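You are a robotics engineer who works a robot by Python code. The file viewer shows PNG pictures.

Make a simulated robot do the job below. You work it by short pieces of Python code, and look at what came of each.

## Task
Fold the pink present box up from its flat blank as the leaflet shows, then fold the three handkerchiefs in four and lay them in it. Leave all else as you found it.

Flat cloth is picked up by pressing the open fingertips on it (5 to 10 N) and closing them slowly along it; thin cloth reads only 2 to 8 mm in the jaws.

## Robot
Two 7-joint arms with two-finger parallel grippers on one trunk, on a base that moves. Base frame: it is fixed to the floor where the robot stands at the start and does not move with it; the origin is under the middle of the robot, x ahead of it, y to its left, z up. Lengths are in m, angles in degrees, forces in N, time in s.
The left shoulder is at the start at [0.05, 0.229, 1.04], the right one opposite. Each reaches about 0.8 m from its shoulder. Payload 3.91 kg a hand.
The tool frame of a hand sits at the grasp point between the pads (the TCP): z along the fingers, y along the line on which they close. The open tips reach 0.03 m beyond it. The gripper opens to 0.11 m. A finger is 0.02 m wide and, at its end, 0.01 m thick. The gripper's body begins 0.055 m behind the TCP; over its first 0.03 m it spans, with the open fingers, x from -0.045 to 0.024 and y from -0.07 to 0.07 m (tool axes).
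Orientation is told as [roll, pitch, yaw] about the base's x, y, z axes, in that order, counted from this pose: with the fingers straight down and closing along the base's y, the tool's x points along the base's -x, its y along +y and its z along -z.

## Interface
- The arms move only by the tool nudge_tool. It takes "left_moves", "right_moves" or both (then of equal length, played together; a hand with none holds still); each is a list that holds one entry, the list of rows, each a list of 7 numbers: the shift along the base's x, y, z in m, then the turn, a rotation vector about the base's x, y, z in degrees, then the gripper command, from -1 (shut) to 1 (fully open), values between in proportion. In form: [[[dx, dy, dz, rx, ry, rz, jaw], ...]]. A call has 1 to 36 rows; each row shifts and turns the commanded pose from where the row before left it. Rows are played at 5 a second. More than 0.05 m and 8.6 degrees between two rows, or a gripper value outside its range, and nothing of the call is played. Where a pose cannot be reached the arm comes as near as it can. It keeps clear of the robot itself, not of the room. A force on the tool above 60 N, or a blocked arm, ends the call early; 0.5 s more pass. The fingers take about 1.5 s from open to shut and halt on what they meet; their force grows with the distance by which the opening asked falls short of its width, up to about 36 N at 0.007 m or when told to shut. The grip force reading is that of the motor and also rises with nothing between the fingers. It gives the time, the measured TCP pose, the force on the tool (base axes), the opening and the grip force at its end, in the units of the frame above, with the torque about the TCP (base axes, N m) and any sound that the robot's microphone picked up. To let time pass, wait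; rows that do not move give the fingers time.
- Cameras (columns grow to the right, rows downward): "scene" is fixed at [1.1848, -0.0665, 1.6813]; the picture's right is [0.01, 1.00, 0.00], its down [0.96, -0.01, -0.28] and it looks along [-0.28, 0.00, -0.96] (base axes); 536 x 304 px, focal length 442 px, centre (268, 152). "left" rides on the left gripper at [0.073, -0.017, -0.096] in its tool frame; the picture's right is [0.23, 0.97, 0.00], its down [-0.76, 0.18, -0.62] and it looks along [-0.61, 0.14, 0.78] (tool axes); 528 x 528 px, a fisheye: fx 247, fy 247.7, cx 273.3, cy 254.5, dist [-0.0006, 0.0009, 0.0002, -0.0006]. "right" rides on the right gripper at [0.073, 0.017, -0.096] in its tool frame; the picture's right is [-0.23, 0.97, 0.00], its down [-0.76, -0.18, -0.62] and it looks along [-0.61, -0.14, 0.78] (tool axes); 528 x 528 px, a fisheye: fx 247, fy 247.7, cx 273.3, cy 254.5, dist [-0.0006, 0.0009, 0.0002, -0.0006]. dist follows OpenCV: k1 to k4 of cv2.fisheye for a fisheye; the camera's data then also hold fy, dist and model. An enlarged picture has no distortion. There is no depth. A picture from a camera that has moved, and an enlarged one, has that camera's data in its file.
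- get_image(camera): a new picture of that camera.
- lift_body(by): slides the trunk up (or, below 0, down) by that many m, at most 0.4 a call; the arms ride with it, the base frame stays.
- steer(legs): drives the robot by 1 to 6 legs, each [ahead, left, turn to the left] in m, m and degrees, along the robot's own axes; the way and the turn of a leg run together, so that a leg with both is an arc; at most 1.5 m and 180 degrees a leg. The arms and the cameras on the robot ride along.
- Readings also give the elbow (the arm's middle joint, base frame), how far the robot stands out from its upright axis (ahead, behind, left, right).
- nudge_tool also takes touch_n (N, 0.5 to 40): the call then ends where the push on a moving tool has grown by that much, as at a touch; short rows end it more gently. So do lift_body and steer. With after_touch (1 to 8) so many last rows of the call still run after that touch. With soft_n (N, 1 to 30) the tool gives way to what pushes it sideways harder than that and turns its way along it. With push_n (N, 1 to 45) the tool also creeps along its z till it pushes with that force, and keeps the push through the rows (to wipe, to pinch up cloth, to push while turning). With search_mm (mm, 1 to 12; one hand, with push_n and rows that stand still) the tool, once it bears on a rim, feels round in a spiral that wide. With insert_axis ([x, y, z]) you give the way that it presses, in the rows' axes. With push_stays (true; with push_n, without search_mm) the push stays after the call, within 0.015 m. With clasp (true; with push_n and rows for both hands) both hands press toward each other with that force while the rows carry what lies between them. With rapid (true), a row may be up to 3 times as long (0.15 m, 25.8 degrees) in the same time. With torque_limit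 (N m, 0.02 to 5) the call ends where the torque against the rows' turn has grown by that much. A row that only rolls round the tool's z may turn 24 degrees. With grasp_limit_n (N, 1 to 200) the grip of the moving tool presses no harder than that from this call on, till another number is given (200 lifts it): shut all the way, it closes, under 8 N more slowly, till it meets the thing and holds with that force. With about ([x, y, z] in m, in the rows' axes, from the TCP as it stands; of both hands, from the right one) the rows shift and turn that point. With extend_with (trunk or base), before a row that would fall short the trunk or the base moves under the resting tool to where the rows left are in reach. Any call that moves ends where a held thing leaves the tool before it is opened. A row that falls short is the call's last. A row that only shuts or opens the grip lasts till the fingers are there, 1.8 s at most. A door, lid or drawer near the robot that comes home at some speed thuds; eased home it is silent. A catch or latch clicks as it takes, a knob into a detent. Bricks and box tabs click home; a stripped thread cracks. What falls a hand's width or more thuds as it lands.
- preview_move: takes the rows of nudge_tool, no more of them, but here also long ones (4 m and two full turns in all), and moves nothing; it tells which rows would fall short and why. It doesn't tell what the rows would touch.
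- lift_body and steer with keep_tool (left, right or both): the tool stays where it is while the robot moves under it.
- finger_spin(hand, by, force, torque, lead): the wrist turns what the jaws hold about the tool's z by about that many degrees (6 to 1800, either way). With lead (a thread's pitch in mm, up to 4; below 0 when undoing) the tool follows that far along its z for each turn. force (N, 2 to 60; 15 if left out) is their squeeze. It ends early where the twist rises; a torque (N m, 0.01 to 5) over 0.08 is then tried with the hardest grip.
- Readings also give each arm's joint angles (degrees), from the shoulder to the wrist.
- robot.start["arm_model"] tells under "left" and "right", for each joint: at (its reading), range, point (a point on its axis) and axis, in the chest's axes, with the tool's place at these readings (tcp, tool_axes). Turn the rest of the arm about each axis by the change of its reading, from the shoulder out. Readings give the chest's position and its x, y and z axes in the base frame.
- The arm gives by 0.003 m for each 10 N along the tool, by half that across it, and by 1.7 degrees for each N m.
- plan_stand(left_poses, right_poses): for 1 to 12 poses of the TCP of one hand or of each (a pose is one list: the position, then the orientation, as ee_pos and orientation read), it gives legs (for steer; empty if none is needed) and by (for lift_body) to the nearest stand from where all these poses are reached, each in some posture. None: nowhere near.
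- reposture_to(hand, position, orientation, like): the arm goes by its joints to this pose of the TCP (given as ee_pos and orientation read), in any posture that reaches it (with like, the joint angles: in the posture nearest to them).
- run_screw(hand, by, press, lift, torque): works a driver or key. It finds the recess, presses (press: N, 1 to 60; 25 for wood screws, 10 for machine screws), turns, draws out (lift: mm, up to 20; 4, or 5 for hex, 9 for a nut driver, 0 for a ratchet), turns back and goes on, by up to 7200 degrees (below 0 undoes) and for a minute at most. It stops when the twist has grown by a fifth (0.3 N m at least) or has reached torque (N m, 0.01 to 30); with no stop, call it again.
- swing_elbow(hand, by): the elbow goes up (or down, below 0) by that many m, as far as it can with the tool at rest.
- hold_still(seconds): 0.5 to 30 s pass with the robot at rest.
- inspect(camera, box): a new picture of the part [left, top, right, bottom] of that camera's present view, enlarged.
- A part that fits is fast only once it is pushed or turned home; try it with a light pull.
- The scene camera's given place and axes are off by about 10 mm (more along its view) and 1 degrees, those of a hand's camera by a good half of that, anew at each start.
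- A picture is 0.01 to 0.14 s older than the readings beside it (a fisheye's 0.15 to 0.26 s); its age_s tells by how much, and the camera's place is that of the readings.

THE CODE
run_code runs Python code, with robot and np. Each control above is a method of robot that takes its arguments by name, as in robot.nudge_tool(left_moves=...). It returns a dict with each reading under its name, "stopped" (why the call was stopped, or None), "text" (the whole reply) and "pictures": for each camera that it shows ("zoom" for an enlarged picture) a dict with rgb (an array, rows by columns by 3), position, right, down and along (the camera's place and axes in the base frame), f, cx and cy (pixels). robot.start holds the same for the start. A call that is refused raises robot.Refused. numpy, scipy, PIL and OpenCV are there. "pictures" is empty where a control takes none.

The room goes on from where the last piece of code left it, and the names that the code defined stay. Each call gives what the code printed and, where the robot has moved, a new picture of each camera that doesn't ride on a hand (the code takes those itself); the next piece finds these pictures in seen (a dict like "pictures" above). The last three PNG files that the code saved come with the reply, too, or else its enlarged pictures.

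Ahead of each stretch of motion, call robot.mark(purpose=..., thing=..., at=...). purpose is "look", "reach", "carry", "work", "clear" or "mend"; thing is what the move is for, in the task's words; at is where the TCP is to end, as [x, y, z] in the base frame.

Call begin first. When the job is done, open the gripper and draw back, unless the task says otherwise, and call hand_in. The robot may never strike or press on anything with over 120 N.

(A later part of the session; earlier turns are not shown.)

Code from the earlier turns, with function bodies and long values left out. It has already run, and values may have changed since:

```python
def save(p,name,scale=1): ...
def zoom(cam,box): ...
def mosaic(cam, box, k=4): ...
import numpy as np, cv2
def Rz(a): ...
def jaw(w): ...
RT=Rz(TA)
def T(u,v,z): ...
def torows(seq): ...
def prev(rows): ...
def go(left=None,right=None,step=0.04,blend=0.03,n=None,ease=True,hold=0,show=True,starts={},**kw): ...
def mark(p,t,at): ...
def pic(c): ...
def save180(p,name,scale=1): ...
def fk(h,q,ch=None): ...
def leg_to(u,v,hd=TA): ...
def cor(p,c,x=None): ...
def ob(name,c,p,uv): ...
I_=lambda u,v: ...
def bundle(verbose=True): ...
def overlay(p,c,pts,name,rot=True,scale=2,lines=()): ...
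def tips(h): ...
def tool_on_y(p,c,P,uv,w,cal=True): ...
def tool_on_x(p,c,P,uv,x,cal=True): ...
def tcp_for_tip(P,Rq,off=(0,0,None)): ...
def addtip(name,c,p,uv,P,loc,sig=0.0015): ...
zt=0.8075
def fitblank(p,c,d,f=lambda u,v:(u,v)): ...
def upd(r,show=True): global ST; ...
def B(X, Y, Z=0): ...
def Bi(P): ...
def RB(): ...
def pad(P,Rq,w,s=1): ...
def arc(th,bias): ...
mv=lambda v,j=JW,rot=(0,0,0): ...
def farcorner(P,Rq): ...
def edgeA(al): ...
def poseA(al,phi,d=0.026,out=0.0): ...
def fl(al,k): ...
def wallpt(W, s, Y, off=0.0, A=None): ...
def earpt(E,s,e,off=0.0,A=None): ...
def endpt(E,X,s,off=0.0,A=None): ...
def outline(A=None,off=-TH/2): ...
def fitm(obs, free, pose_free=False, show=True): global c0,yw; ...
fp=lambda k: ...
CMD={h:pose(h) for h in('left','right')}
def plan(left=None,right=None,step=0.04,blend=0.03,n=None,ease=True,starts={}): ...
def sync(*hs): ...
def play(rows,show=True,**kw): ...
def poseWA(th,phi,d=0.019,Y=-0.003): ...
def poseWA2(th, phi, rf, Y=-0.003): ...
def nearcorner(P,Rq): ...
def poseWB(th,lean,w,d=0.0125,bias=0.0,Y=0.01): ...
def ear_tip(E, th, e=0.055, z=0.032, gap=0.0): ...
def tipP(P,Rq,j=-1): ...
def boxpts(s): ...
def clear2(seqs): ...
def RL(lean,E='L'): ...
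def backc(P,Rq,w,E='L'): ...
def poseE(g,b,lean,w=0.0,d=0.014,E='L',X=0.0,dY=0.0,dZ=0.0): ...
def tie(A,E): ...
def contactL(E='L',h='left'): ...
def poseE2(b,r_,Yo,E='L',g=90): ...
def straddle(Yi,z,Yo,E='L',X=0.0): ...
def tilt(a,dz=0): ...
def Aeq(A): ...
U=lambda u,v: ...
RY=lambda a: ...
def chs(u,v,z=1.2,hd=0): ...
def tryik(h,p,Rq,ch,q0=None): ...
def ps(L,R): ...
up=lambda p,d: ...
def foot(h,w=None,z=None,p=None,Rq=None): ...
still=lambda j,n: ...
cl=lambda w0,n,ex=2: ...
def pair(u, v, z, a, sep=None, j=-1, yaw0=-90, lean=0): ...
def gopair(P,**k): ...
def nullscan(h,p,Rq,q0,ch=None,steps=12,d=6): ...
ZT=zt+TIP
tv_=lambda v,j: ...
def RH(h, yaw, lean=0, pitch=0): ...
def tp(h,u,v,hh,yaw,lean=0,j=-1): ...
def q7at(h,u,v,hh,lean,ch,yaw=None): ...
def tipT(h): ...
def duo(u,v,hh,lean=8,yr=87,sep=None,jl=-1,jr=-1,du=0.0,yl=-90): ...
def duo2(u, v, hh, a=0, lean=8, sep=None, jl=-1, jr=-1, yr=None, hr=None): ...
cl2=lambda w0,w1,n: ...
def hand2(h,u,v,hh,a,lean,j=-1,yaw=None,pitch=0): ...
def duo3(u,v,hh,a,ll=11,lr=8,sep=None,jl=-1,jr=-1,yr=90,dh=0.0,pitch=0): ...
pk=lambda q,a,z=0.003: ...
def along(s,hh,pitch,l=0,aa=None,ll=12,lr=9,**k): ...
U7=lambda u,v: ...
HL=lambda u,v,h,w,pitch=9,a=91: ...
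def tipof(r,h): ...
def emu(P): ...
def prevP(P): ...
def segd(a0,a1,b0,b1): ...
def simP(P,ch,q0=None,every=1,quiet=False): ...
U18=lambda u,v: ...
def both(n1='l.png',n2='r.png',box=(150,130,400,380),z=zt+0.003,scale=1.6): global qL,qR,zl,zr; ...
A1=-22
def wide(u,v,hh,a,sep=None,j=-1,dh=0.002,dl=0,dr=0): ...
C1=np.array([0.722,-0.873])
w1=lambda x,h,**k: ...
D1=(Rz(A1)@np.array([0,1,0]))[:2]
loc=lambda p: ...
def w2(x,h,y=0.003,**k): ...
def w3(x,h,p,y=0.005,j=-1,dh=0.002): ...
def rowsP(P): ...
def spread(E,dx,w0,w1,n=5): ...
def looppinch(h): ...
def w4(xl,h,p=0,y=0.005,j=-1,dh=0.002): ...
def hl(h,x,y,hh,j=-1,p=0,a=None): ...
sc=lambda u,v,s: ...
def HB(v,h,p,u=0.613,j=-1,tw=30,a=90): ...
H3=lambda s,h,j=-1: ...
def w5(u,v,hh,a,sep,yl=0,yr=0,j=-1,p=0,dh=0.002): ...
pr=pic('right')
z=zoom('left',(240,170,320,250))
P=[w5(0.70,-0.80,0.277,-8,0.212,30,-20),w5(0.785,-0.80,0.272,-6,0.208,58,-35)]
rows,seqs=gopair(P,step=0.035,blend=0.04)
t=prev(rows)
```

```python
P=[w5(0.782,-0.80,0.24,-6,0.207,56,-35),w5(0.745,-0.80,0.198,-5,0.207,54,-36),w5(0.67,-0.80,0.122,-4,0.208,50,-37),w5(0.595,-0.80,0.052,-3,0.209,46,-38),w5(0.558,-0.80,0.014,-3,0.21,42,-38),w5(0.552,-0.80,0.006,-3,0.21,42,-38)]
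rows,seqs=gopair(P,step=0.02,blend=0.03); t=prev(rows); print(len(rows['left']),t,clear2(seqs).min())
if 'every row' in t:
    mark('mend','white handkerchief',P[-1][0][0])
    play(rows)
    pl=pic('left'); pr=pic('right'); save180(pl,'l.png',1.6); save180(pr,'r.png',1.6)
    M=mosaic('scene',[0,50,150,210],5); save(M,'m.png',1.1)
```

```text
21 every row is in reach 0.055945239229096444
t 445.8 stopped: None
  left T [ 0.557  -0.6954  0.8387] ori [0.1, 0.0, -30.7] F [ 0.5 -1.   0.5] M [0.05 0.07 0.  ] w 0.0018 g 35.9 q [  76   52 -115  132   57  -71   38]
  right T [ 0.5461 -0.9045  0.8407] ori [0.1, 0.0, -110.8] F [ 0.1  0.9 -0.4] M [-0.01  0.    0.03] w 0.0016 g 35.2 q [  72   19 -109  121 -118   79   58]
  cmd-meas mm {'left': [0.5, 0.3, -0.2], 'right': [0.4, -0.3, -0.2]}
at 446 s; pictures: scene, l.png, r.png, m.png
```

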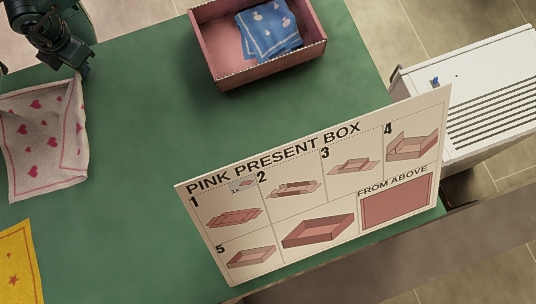

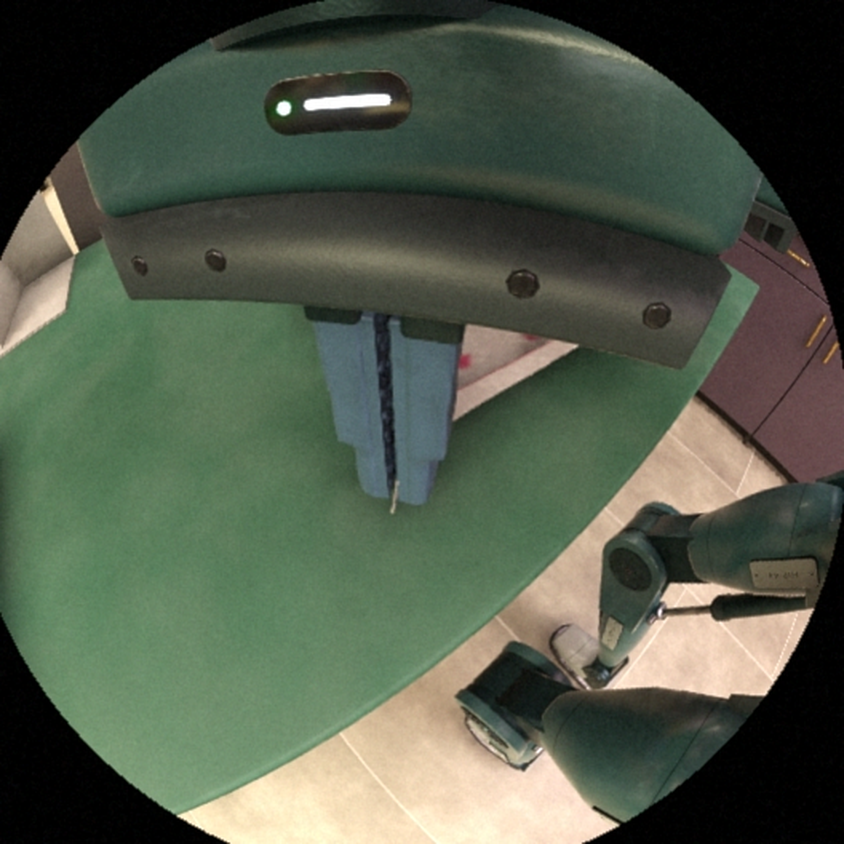

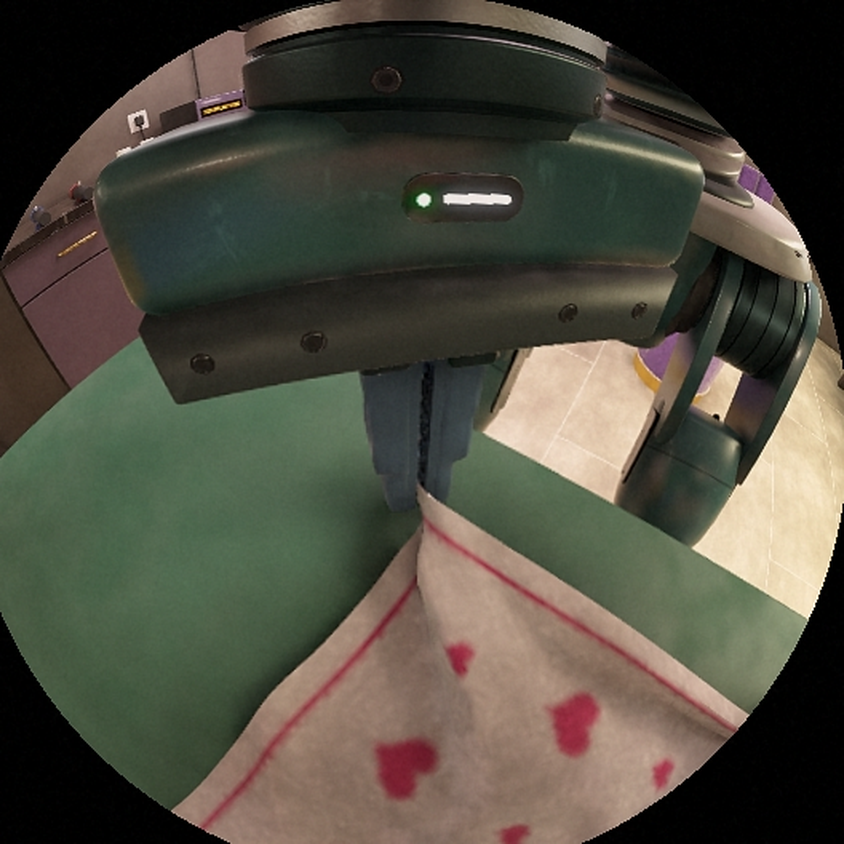

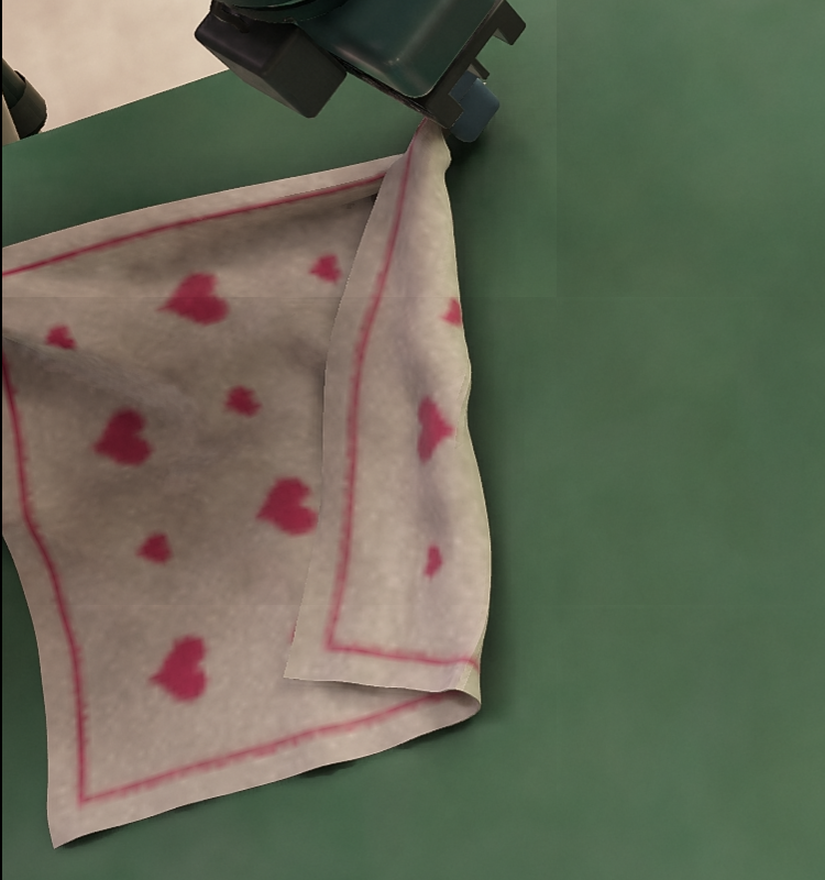

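```python
qS=cor(M,'scene'); S1_=lambda a,z=0.002:pk(qS,sc(*a,1.1),z)
for n,a,z in (('d',(53,848),0.002),('b',(284,678),0.004),('flap edge',(380,685),0.006),('fold',(480,705),0.008),('far edge',(230,792),0.002),('far edge',(350,760),0.002),('heart11',(182,668),0.002),('h21',(155,548),0.002),('h22',(288,506),0.002),('h31',(123,437),0.002),('h32',(242,401),0.002),('h42',(197,298),0.004),('h43',(326,268),0.004),('flap',(325,400),0.005)): print(n,S1_(a,z))
print(tipT('left'),tipT('right'))
```

```text
d [ 0.776  -0.9003]
b [ 0.7457 -0.8078]
flap edge [ 0.7615 -0.7752]
fold [ 0.7822 -0.7426]
far edge [ 0.7788 -0.8365]
far edge [ 0.7829 -0.7934]
heart11 [ 0.728  -0.8425]
h21 [ 0.6801 -0.8417]
h22 [ 0.682  -0.7921]
h31 [ 0.6337 -0.8434]
h32 [ 0.6358 -0.7986]
h42 [ 0.5906 -0.8043]
h43 [ 0.5964 -0.7558]
flap [ 0.6481 -0.7683]
[ 0.5571 -0.6954  0.0062] [ 0.5461 -0.9046  0.0082]
at 446 s; pictures: none, as the robot has not moved
```

```python
pL,RL=CMD['left']
P0=[(pL,RL,jaw(0.012)),(pL+[0,0,0.002],RL,jaw(0.022)),(pL+[0,0,0.016]+RT@[-0.003,0.004,0],RL,jaw(0.024))]
r0=torows([(*CMD['left'],-1)]+P0); j=jaw(0.026)
L=[(T(0.575,-0.685,ZT+0.06),RY(-62),j),(T(0.72,-0.74,ZT+0.085),RY(-125),j),(T(0.762,-0.86,ZT+0.055),RY(-174),j),(T(0.761,-0.884,ZT+0.028),RY(-180),j)]
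rows,seqs=plan(L,step=0.045,blend=0.04,starts={'left':P0[-1]})
rows={'left':r0+rows['left']}; t=prev(rows); print(len(rows['left']),t,clear2(seqs).round(3))
_=simP([(s,(*CMD['right'],-1)) for s in seqs['left']],None,every=4)
```

```text
22 every row is in reach [0.069 0.069 0.07  0.067 0.062 0.059 0.06  0.063 0.07  0.078 0.085 0.089 0.081 0.074 0.071 0.071 0.071 0.075 0.077 0.078]
0 [  78   54 -115  135   59  -72   37] [  72   19 -109  121 -118   79   58] err 0.000 0.000 ff,fh,hf,hh [0.214 0.214 0.214 0.214] hands 0.069
4 [  87   52 -112  130   73  -73    7] [  72   19 -109  121 -118   79   58] err 0.000 0.000 ff,fh,hf,hh [0.224 0.224 0.217 0.217] hands 0.062
8 [  91   43 -110  116   82  -72  -30] [  72   19 -109  121 -118   79   58] err 0.000 0.000 ff,fh,hf,hh [0.233 0.233 0.222 0.222] hands 0.070
12 [  91   32 -108  100   87  -72  -65] [  72   19 -109  121 -118   79   58] err 0.000 0.000 ff,fh,hf,hh [0.241 0.241 0.23  0.23 ] hands 0.081
16 [  87   17 -107   86   89  -72  -95] [  72   19 -109  121 -118   79   58] err 0.000 0.000 ff,fh,hf,hh [0.225 0.225 0.218 0.218] hands 0.071
19 [  83    7 -108   75   88  -70 -111] [  72   19 -109  121 -118   79   58] err 0.000 0.000 ff,fh,hf,hh [0.208 0.208 0.214 0.216] hands 0.078
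at 446 s; pictures: scene
```

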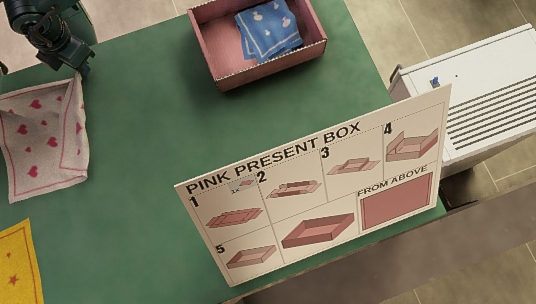

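```python
mark('mend','white handkerchief',L[-1][0])
play(rows)
zl=zoom('left',(130,90,430,390)); qL=cor(zl,'left'); overlay(zl,'left',[],'l.png',scale=1.6,lines=foot('left',z=zt+0.002))
pr=pic('right'); save180(pr,'r.png',1.6)
```

```text
t 450.9 stopped: None
  left T [ 0.7611 -0.8837  0.8607] ori [0.0, -0.2, -159.7] F [ 0.2 -0.2  0.2] M [0.01 0.05 0.  ] w 0.0267 g 0.1 q [  82    8 -107   75   87  -71 -111]
  right T [ 0.5464 -0.9046  0.841 ] ori [0.2, 0.0, -110.8] F [-0.2 -0.  -0.5] M [ 0.01 -0.03  0.04] w 0.0016 g 35.9 q [  72   19 -109  121 -118   79   58]
  cmd-meas mm {'left': [-0.1, -0.3, -0.2], 'right': [0.1, -0.3, -0.5]}
at 451 s; pictures: scene, l.png, r.png
```

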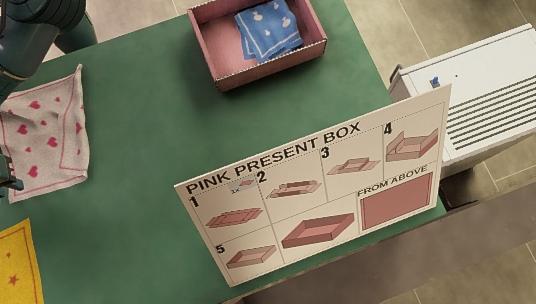

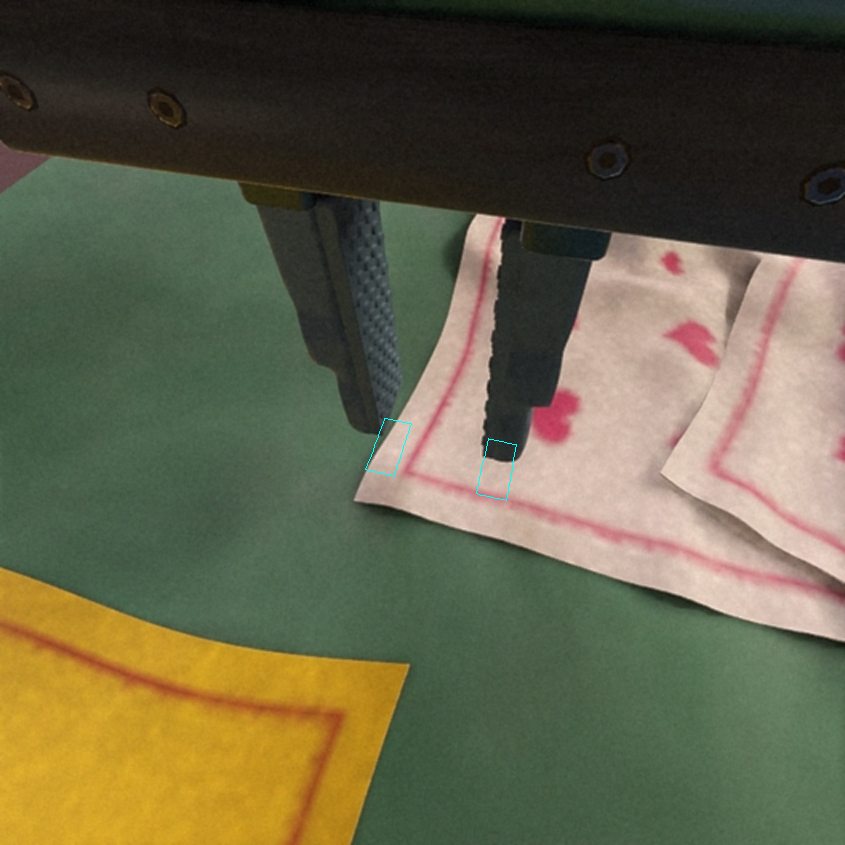

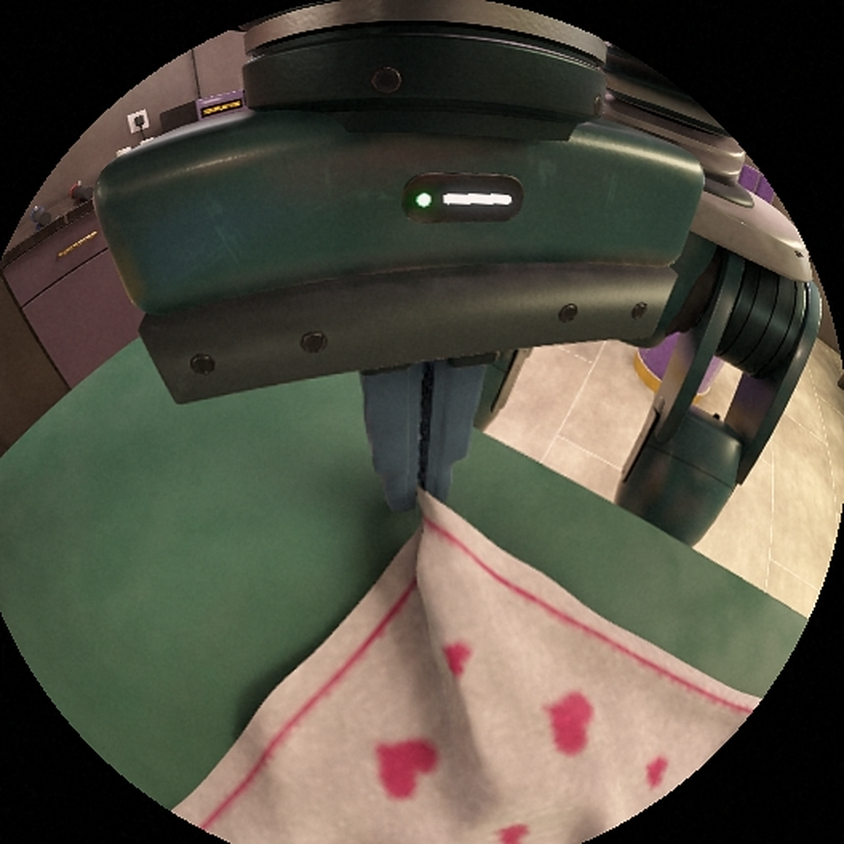

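```python
pR,RR=CMD['right']
P0=[(pR,RR,jaw(0.012)),(pR+[0,0,0.002],RR,jaw(0.024)),(pR+[0,0,0.016]+RT@[-0.003,-0.003,0],RR,jaw(0.026))]
r0=torows([(*CMD['right'],-1)]+P0)
R=[(T(0.545,-0.903,ZT+0.036),RY(-142),j),(T(0.556,-0.893,ZT+0.034),RY(-180),j)]
rows,seqs=plan(right=R,step=0.048,blend=0.01,starts={'right':P0[-1]},ease=False)
rows={'right':r0+rows['right']}; t=prev(rows); print(len(rows['right']),t,clear2(seqs).round(3))
mark('mend','white handkerchief',R[-1][0])
play(rows)
zr=zoom('right',(130,90,430,390)); qR=cor(zr,'right'); overlay(zr,'right',[],'r.png',scale=1.6,lines=foot('right',z=zt+0.002))
zl=zoom('left',(130,90,430,390)); qL=cor(zl,'left'); overlay(zl,'left',[],'l.png',scale=1.6,lines=foot('left',z=zt+0.002))
```

```text
9 every row is in reach [0.081 0.074 0.068 0.063 0.06  0.06  0.061]
t 453.5 stopped: None
  left T [ 0.7607 -0.8838  0.8608] ori [0.0, -0.1, -159.6] F [ 0.3 -0.   0.2] M [-0.    0.05  0.01] w 0.0267 g 0.1 q [  82    8 -107   75   87  -71 -111]
  right T [ 0.5559 -0.893   0.8666] ori [-0.1, 0.0, -159.6] F [-0.   0.2 -0.5] M [-0.03 -0.01  0.01] w 0.0265 g 0.1 q [  68   19  -99  120 -116   87  103]
  cmd-meas mm {'left': [0.3, -0.2, -0.3], 'right': [0.1, 0.0, -0.1]}
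at 454 s; pictures: scene, r.png, l.png
```

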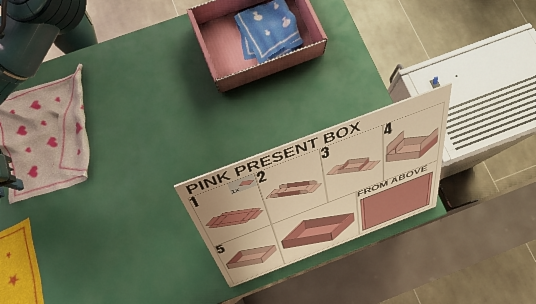

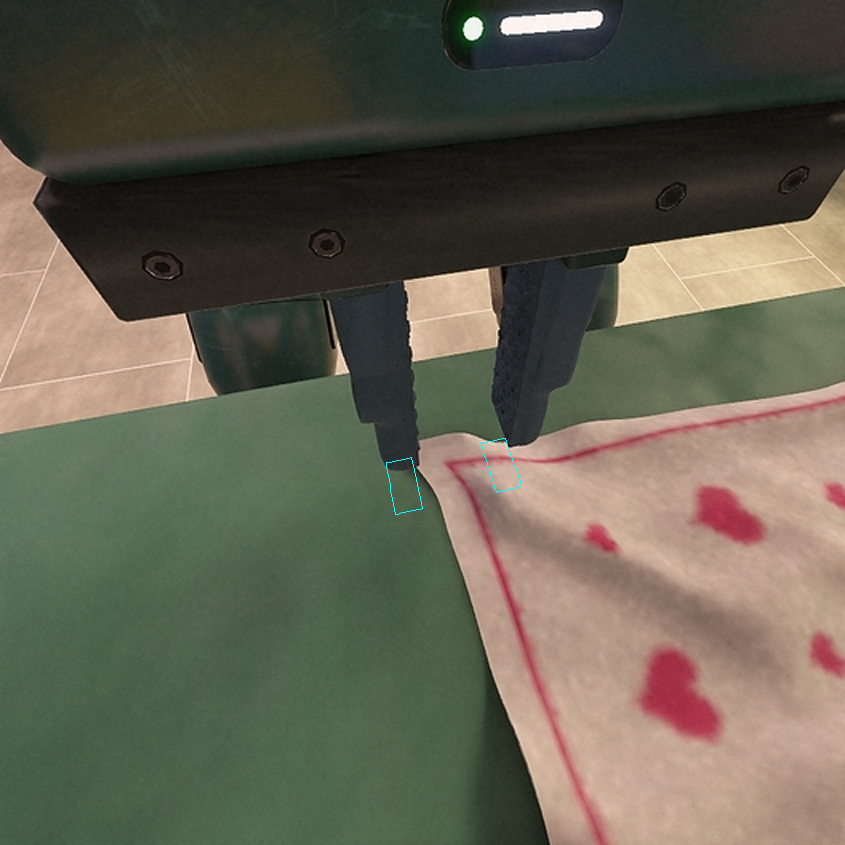

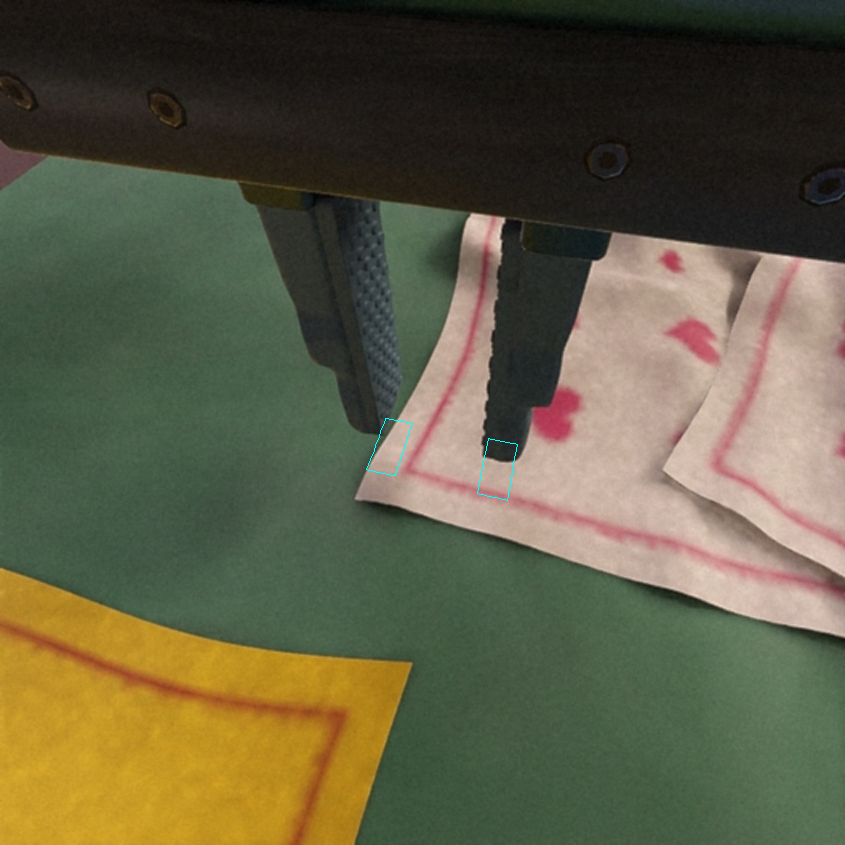

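```python
for a in [(415,462),(435,495),(450,540),(490,441),(550,428)]: print('R',a,pk(qR,U(*a),0.002))
for a in [(355,498),(385,437),(480,533)]: print('L',a,pk(qL,U(*a),0.002))
L=[(T(0.7635,-0.8865,ZT+0.016),RY(-180),j),(T(0.7635,-0.8865,ZT+0.005),RY(-180),j)]
R=[(T(0.561,-0.8825,ZT+0.019),RY(-180),j),(T(0.561,-0.8825,ZT+0.007),RY(-180),j)]
mark('mend','white handkerchief',L[-1][0])
go(L,R,n=4,blend=0.008,show=False)
play({'left':still(j,4),'right':still(j,4)},push_n=7,show=False)
r=play({'left':cl2(0.026,0.014,3),'right':cl2(0.026,0.014,3)},push_n=7,grasp_limit_n=30)
both(box=(160,130,400,370),z=zt+0.002)
```

```text
R (415, 462) [ 0.5482 -0.9052]
R (435, 495) [ 0.5623 -0.9008]
R (450, 540) [ 0.5788 -0.8993]
R (490, 441) [ 0.546 -0.876]
R (550, 428) [ 0.5456 -0.8518]
L (355, 498) [ 0.7808 -0.9068]
L (385, 437) [ 0.7581 -0.9043]
L (480, 533) [ 0.7827 -0.8671]
t 458.4 stopped: None
  left T [ 0.7637 -0.8868  0.8326] ori [0.1, 0.3, -159.5] F [0.2 0.2 7.9] M [0.05 0.04 0.  ] w 0.0016 g 35.8 q [  80    6 -109   71   86  -68 -112]
  right T [ 0.5607 -0.8819  0.8347] ori [-0.2, 0.2, -159.4] F [-1.2  0.2  6.1] M [0.04 0.   0.  ] w 0.0018 g 35.9 q [  65   17 -101  115 -120   84  102]
  cmd-meas mm {'left': [0.0, 0.0, 0.0], 'right': [0.0, 0.0, 0.0]}
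at 458 s; pictures: scene, l.png, r.png
```

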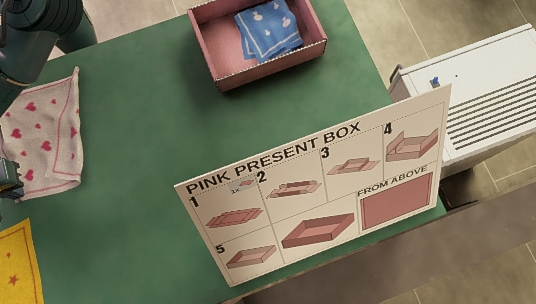

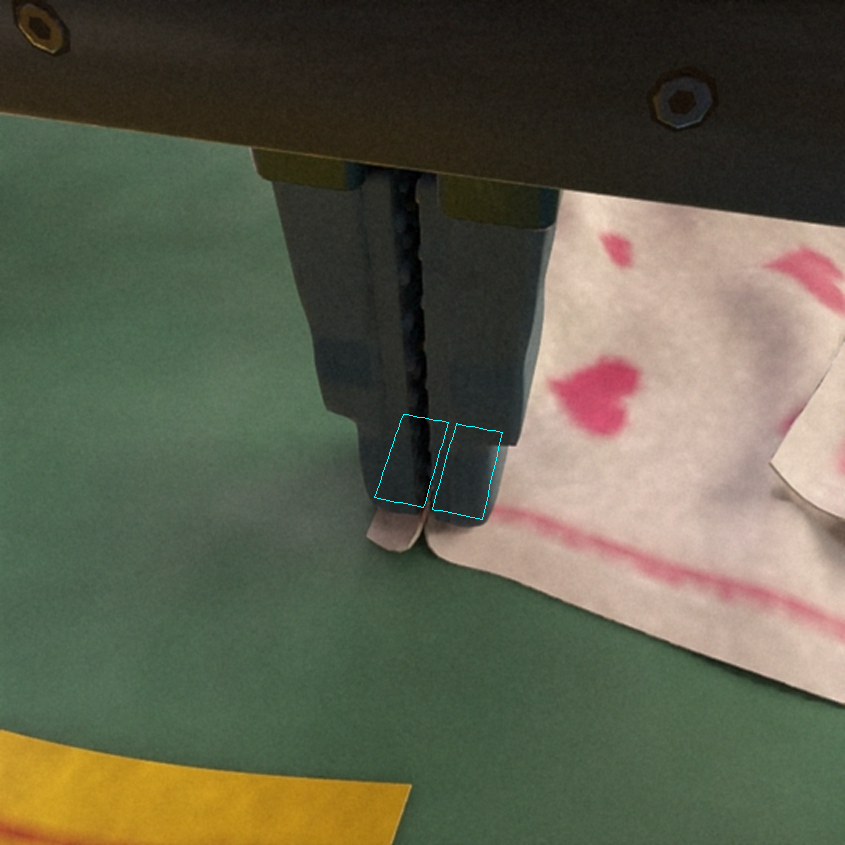

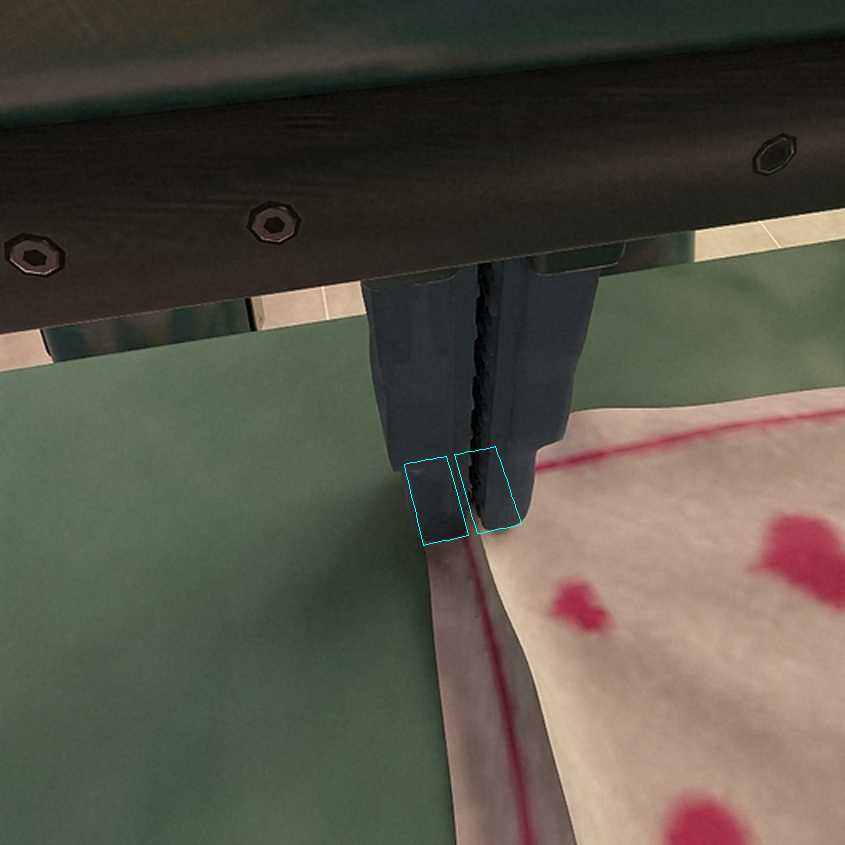

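```python
P=[w5(0.662,-0.88,0.03,-91,0.205),w5(0.662,-0.855,0.11,-90,0.208),w5(0.665,-0.82,0.20,-86,0.209),w5(0.675,-0.80,0.265,-72,0.209),w5(0.715,-0.815,0.272,-40,0.209),w5(*(C1+0.05*D1),0.266,A1,0.209)]
rows,seqs=gopair(P,step=0.03,blend=0.05); t=prev(rows); print(len(rows['left']),t,clear2(seqs).min())
if 'every row' in t:
    mark('mend','white handkerchief',P[-1][0][0])
    play(rows); sync()
    both(box=(130,60,420,350))
    M=mosaic('scene',[0,90,134,240],5); save(M,'m.png',1.1)
```

```text
22 every row is in reach 0.05608589225964079
t 463.2 stopped: None
  left T [ 0.7789 -0.7304  1.0953] ori [0.2, -0.5, -91.7] F [-0.7 -3.   0.3] M [-0.04  0.07 -0.02] w 0.0016 g 36.2 q [ 109   33 -101   90  106  -90  -57]
  right T [ 0.7026 -0.9243  1.0974] ori [0.3, 0.3, -91.8] F [ 0.7  2.8 -0.4] M [ 0.06 -0.04 -0.03] w 0.0018 g 36.1 q [ 95  23 -80 101 -83 101  11]
  cmd-meas mm {'left': [1.0, 0.6, 3.2], 'right': [-1.0, 0.7, 3.1]}
at 464 s; pictures: scene, l.png, r.png, m.png
```

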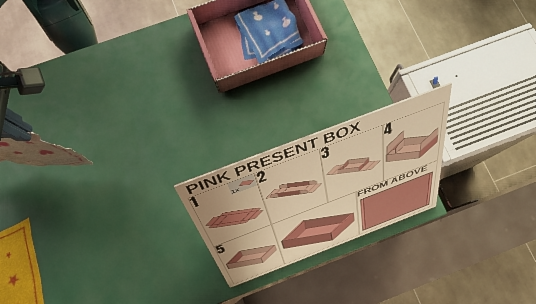

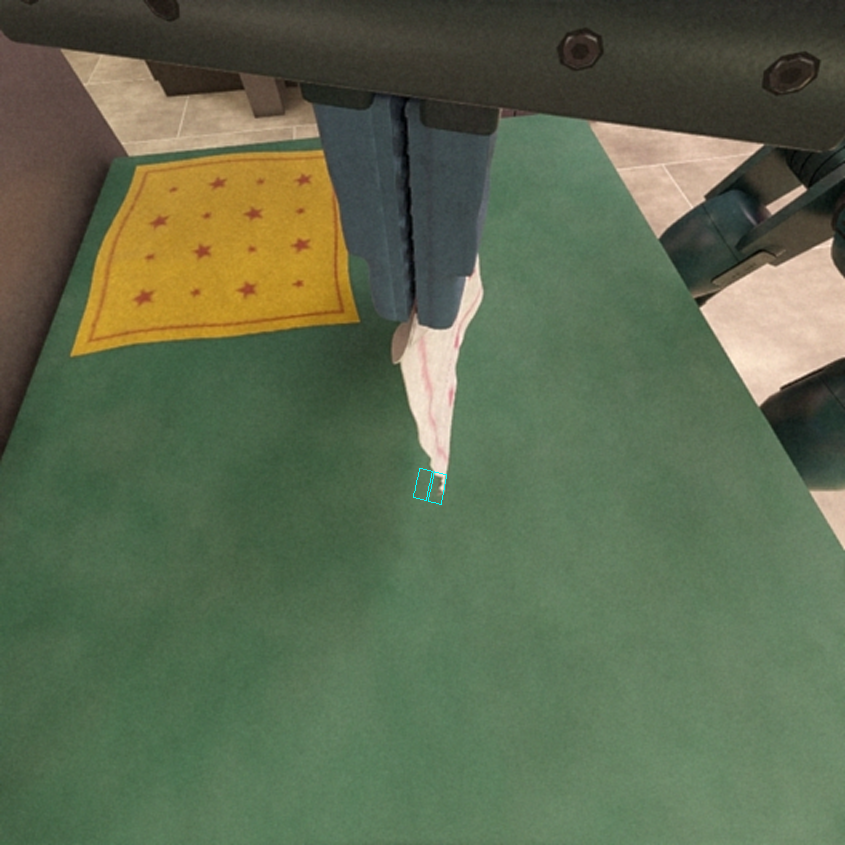

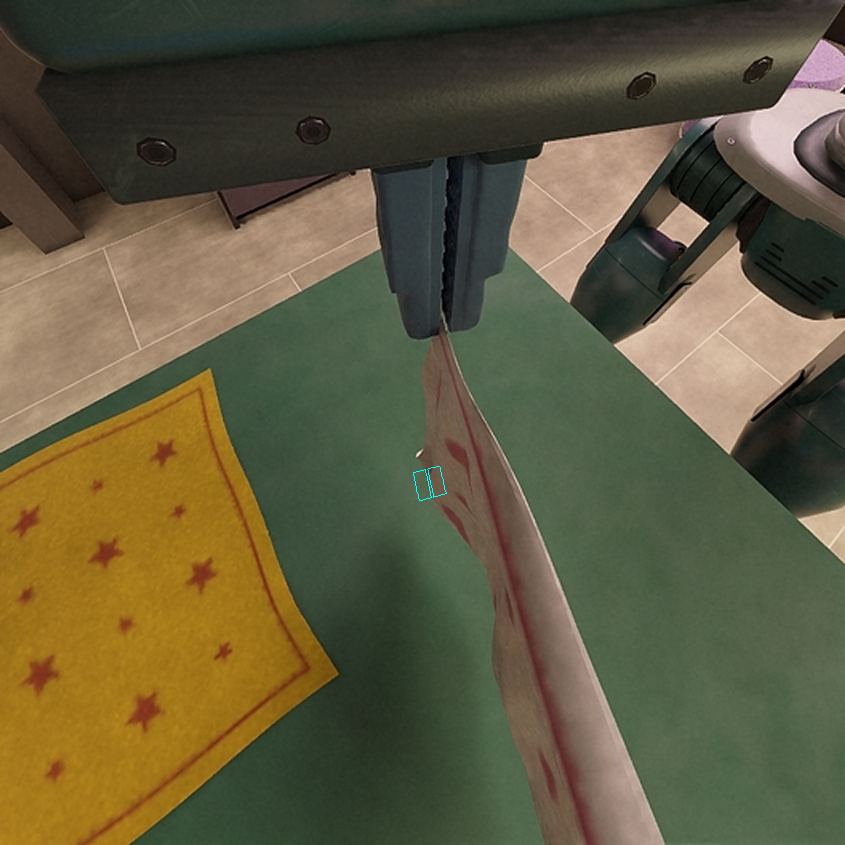

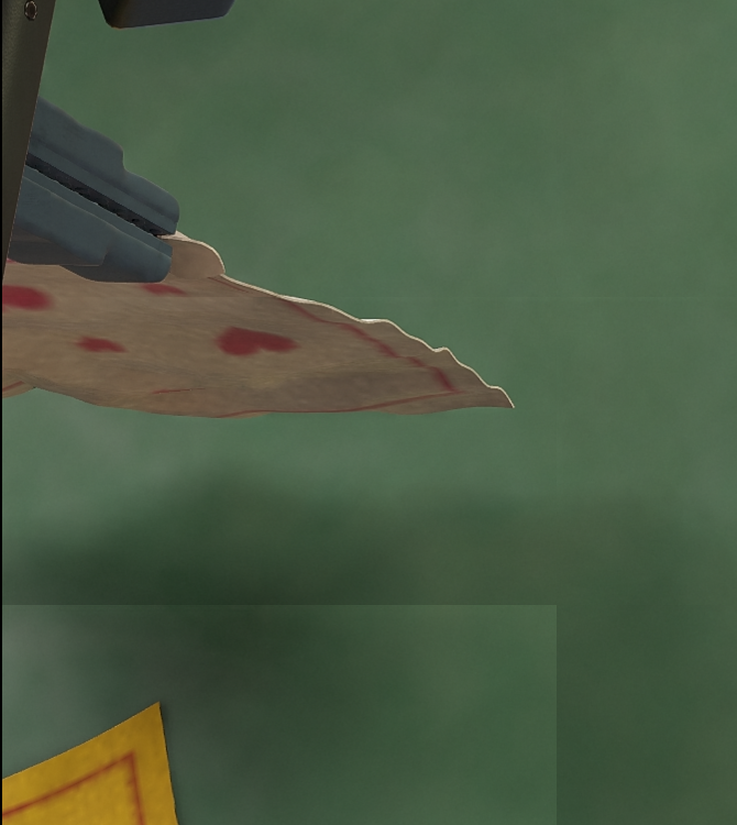

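```python
SEPW=0.2055; Y=0.05
P=[w4(-0.006,0.228,y=Y),w4(-0.05,0.182,y=Y),w4(-0.11,0.127,y=Y),w4(-0.166,0.078,y=Y)]
rows,seqs=gopair(P,step=0.017,blend=0.04); t=prev(rows); print(len(rows['left']),t)
if 'every row' in t:
    mark('work','white handkerchief',P[-1][0][0])
    play(rows)
    both(box=(120,90,440,410))
    M=mosaic('scene',[0,50,150,200],5); save(M,'m.png',1.1)
```

```text
18 every row is in reach
t 468.4 stopped: None
  left T [ 0.6254 -0.6686  0.9092] ori [-0.3, 0.0, -91.8] F [ 0.  -0.9  0.2] M [-0.01  0.06 -0.02] w 0.0016 g 36.0 q [  94   55 -116  127   78  -71  -38]
  right T [ 0.5477 -0.8598  0.9126] ori [-0.2, -0.2, -91.7] F [ 0.3  1.2 -0.5] M [-0.   -0.01 -0.03] w 0.0018 g 35.7 q [  76   11  -98  120 -107   88   41]
  cmd-meas mm {'left': [-0.1, -0.6, 1.3], 'right': [0.6, 0.1, -0.1]}
at 469 s; pictures: scene, l.png, r.png, m.png
```

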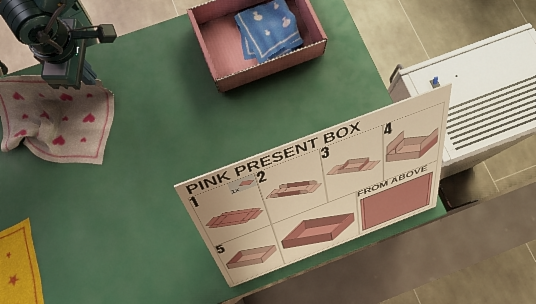

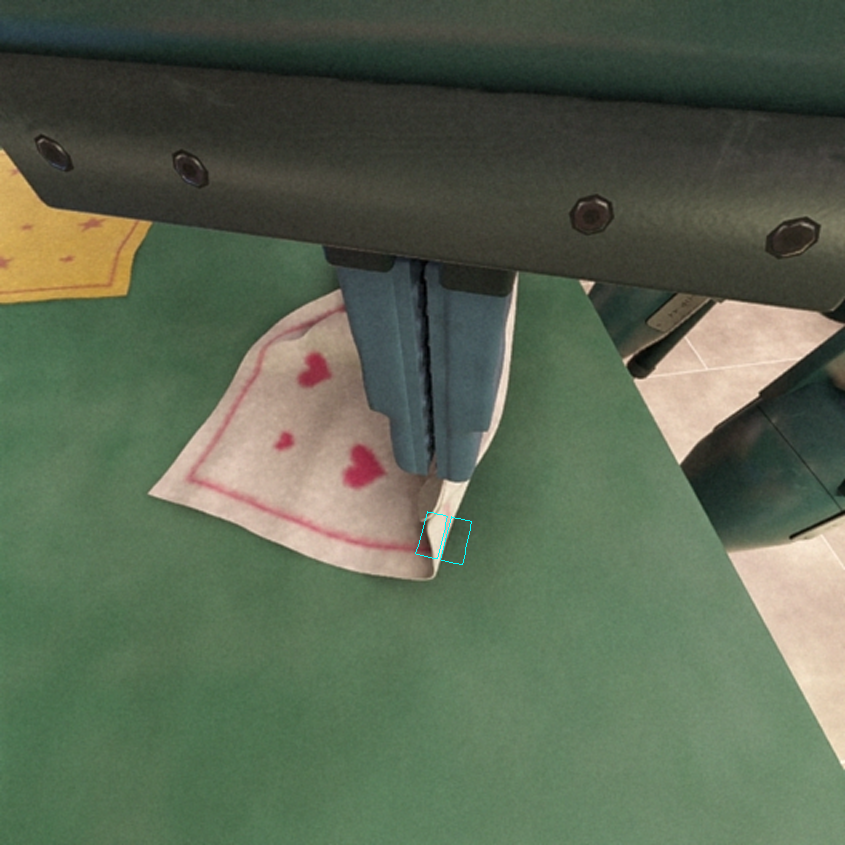

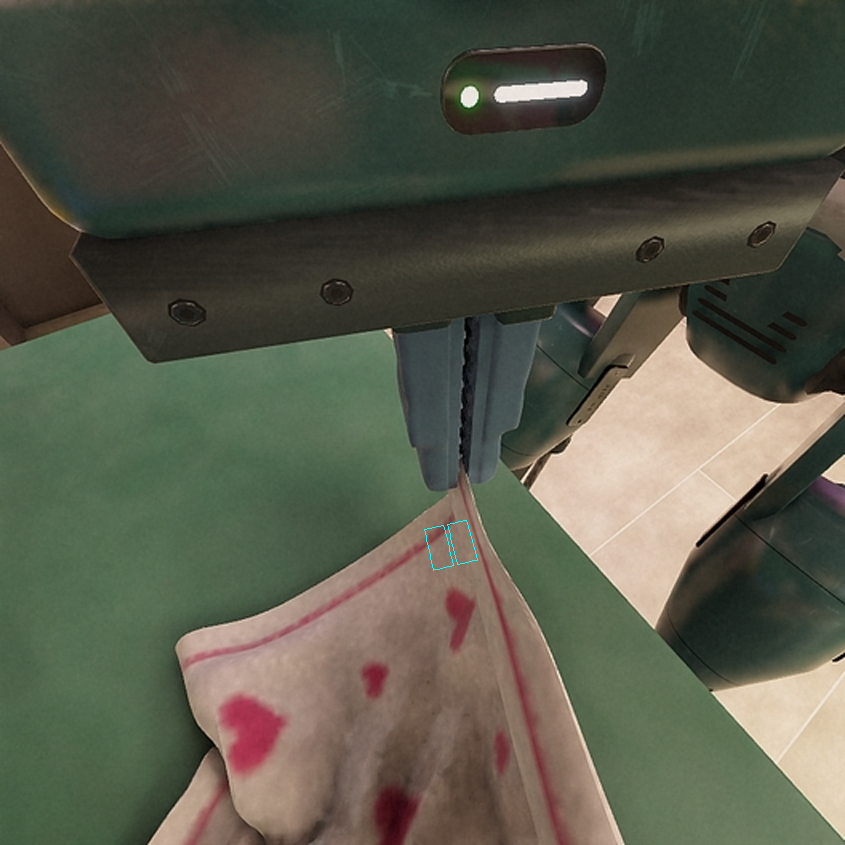

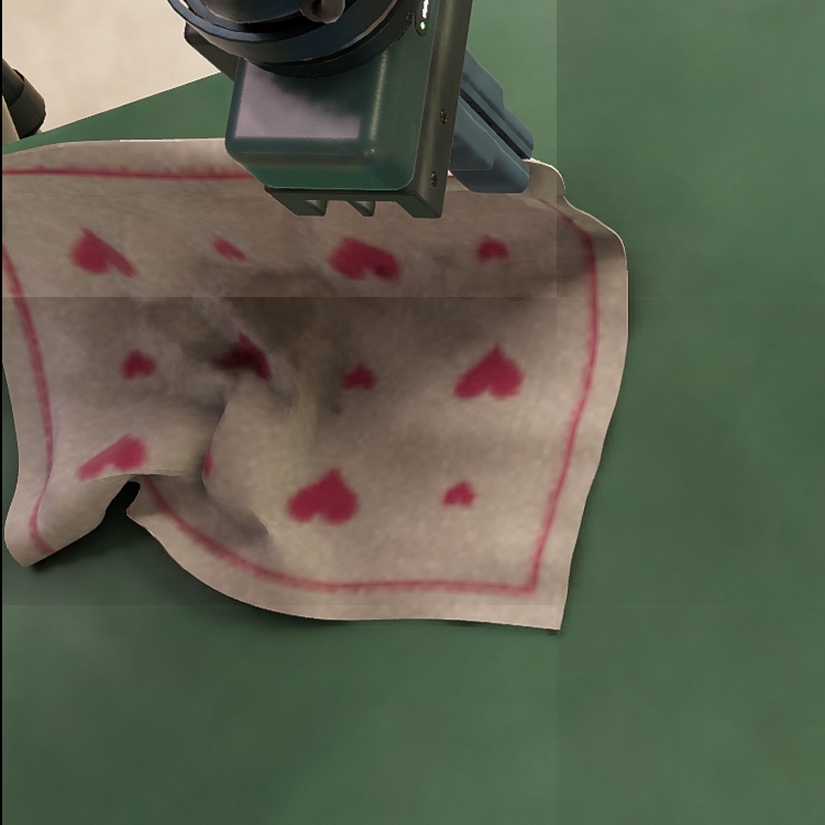

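```python
P=[w4(-0.11,0.14,y=Y),w4(-0.03,0.225,y=Y),w4(0.035,0.262,y=Y+0.005)]
rows,seqs=gopair(P,step=0.028,blend=0.04); t=prev(rows); print(len(rows['left']),t)
if 'every row' in t:
    mark('mend','white handkerchief',P[-1][0][0])
    play(rows)
    z1=zoom('right',(200,120,320,240)); save180(z1,'z1.png',1.6)
    M=mosaic('scene',[0,130,134,230],5); save(M,'m.png',1.3)
```

```text
12 every row is in reach
t 471.5 stopped: None
  left T [ 0.8138 -0.7388  1.0934] ori [-0.3, -0.1, -91.8] F [-0.2 -1.4  0. ] M [-0.03  0.05 -0.03] w 0.0016 g 35.9 q [ 107   28 -100   79  105  -91  -62]
  right T [ 0.7362 -0.9305  1.0961] ori [-0.2, -0.4, -91.9] F [ 0.4  1.3 -0.5] M [ 0.04 -0.03 -0.03] w 0.0018 g 35.7 q [ 95  22 -80  93 -85 102   4]
  cmd-meas mm {'left': [-0.3, -1.0, 1.1], 'right': [0.4, 0.1, 0.4]}
at 472 s; pictures: scene, z1.png, m.png
```

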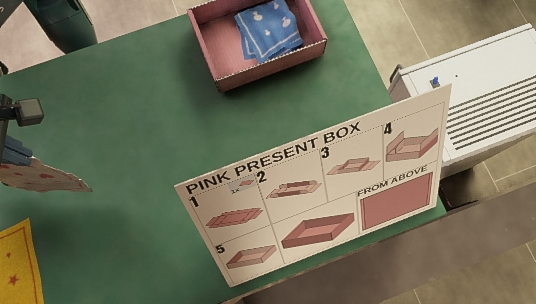

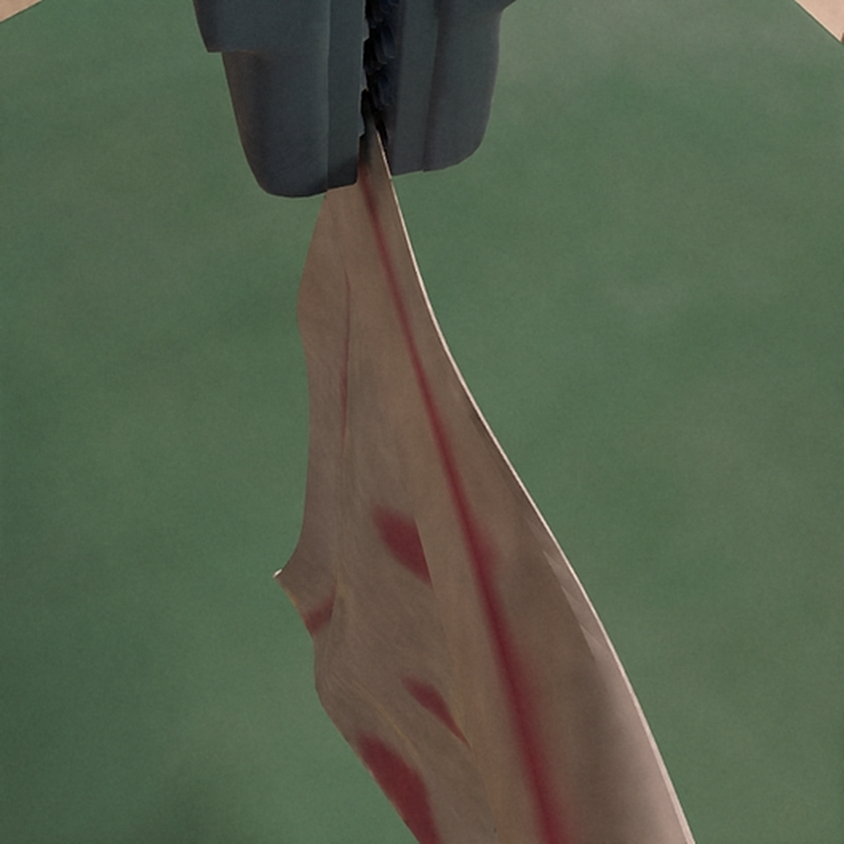

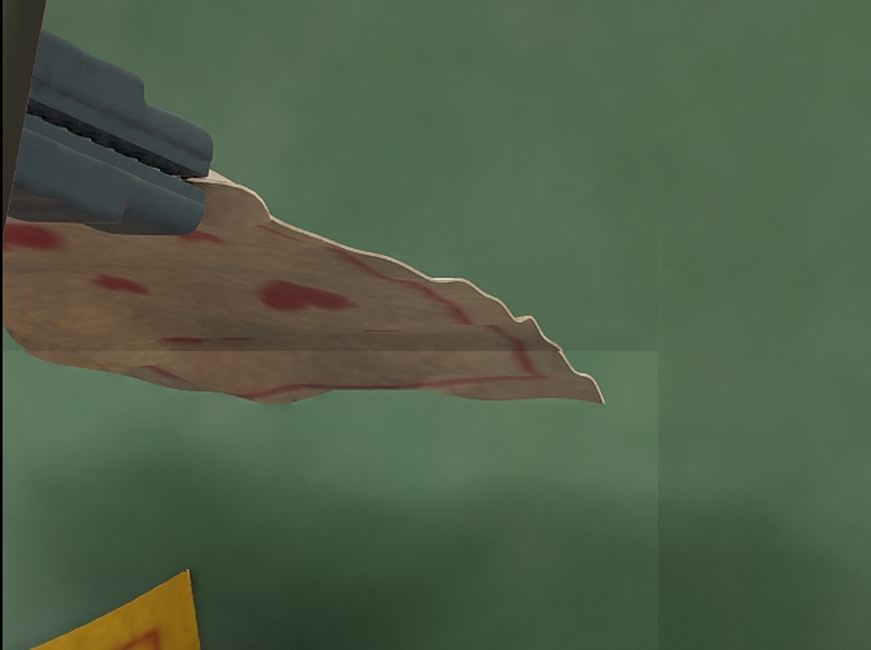

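```python
L1=[w4(-0.10,0.258,y=Y),w4(-0.185,0.238,y=Y)]
L2=[w4(-0.17,0.213,y=Y),w4(-0.10,0.148,y=Y),w4(-0.02,0.068,y=Y),w4(0.025,0.022,y=Y),w4(0.036,0.009,y=Y)]
r1,_=gopair(L1,step=0.032,blend=0.04); r2,_=gopair(L2,step=0.019,blend=0.03,starts={'left':L1[-1][0],'right':L1[-1][1]})
rows={h:r1[h]+r2[h] for h in r1}; t=prev(rows); print(len(rows['left']),t)
if 'every row' in t:
    mark('mend','white handkerchief',L2[-1][0][0])
    play(rows)
    both(box=(110,110,430,430))
    M=mosaic('scene',[0,60,150,220],5); save(M,'m.png',1.1)
```

```text
28 every row is in reach
t 479.9 stopped: None
  left T [ 0.813  -0.7446  0.841 ] ori [-0.4, -0.1, -91.8] F [-0.7 -2.6  0.5] M [-0.06  0.07 -0.02] w 0.0016 g 35.4 q [  83   23 -110   72   91  -67  -62]
  right T [ 0.7351 -0.9356  0.8433] ori [-0.1, 0.0, -92.0] F [ 0.7  2.5 -0.1] M [ 0.08 -0.05 -0.01] w 0.0018 g 36.0 q [  76   21 -101   88 -102   74    2]
  cmd-meas mm {'left': [-0.4, -0.3, 0.5], 'right': [0.6, 0.2, 0.2]}
at 480 s; pictures: scene, l.png, r.png, m.png
```

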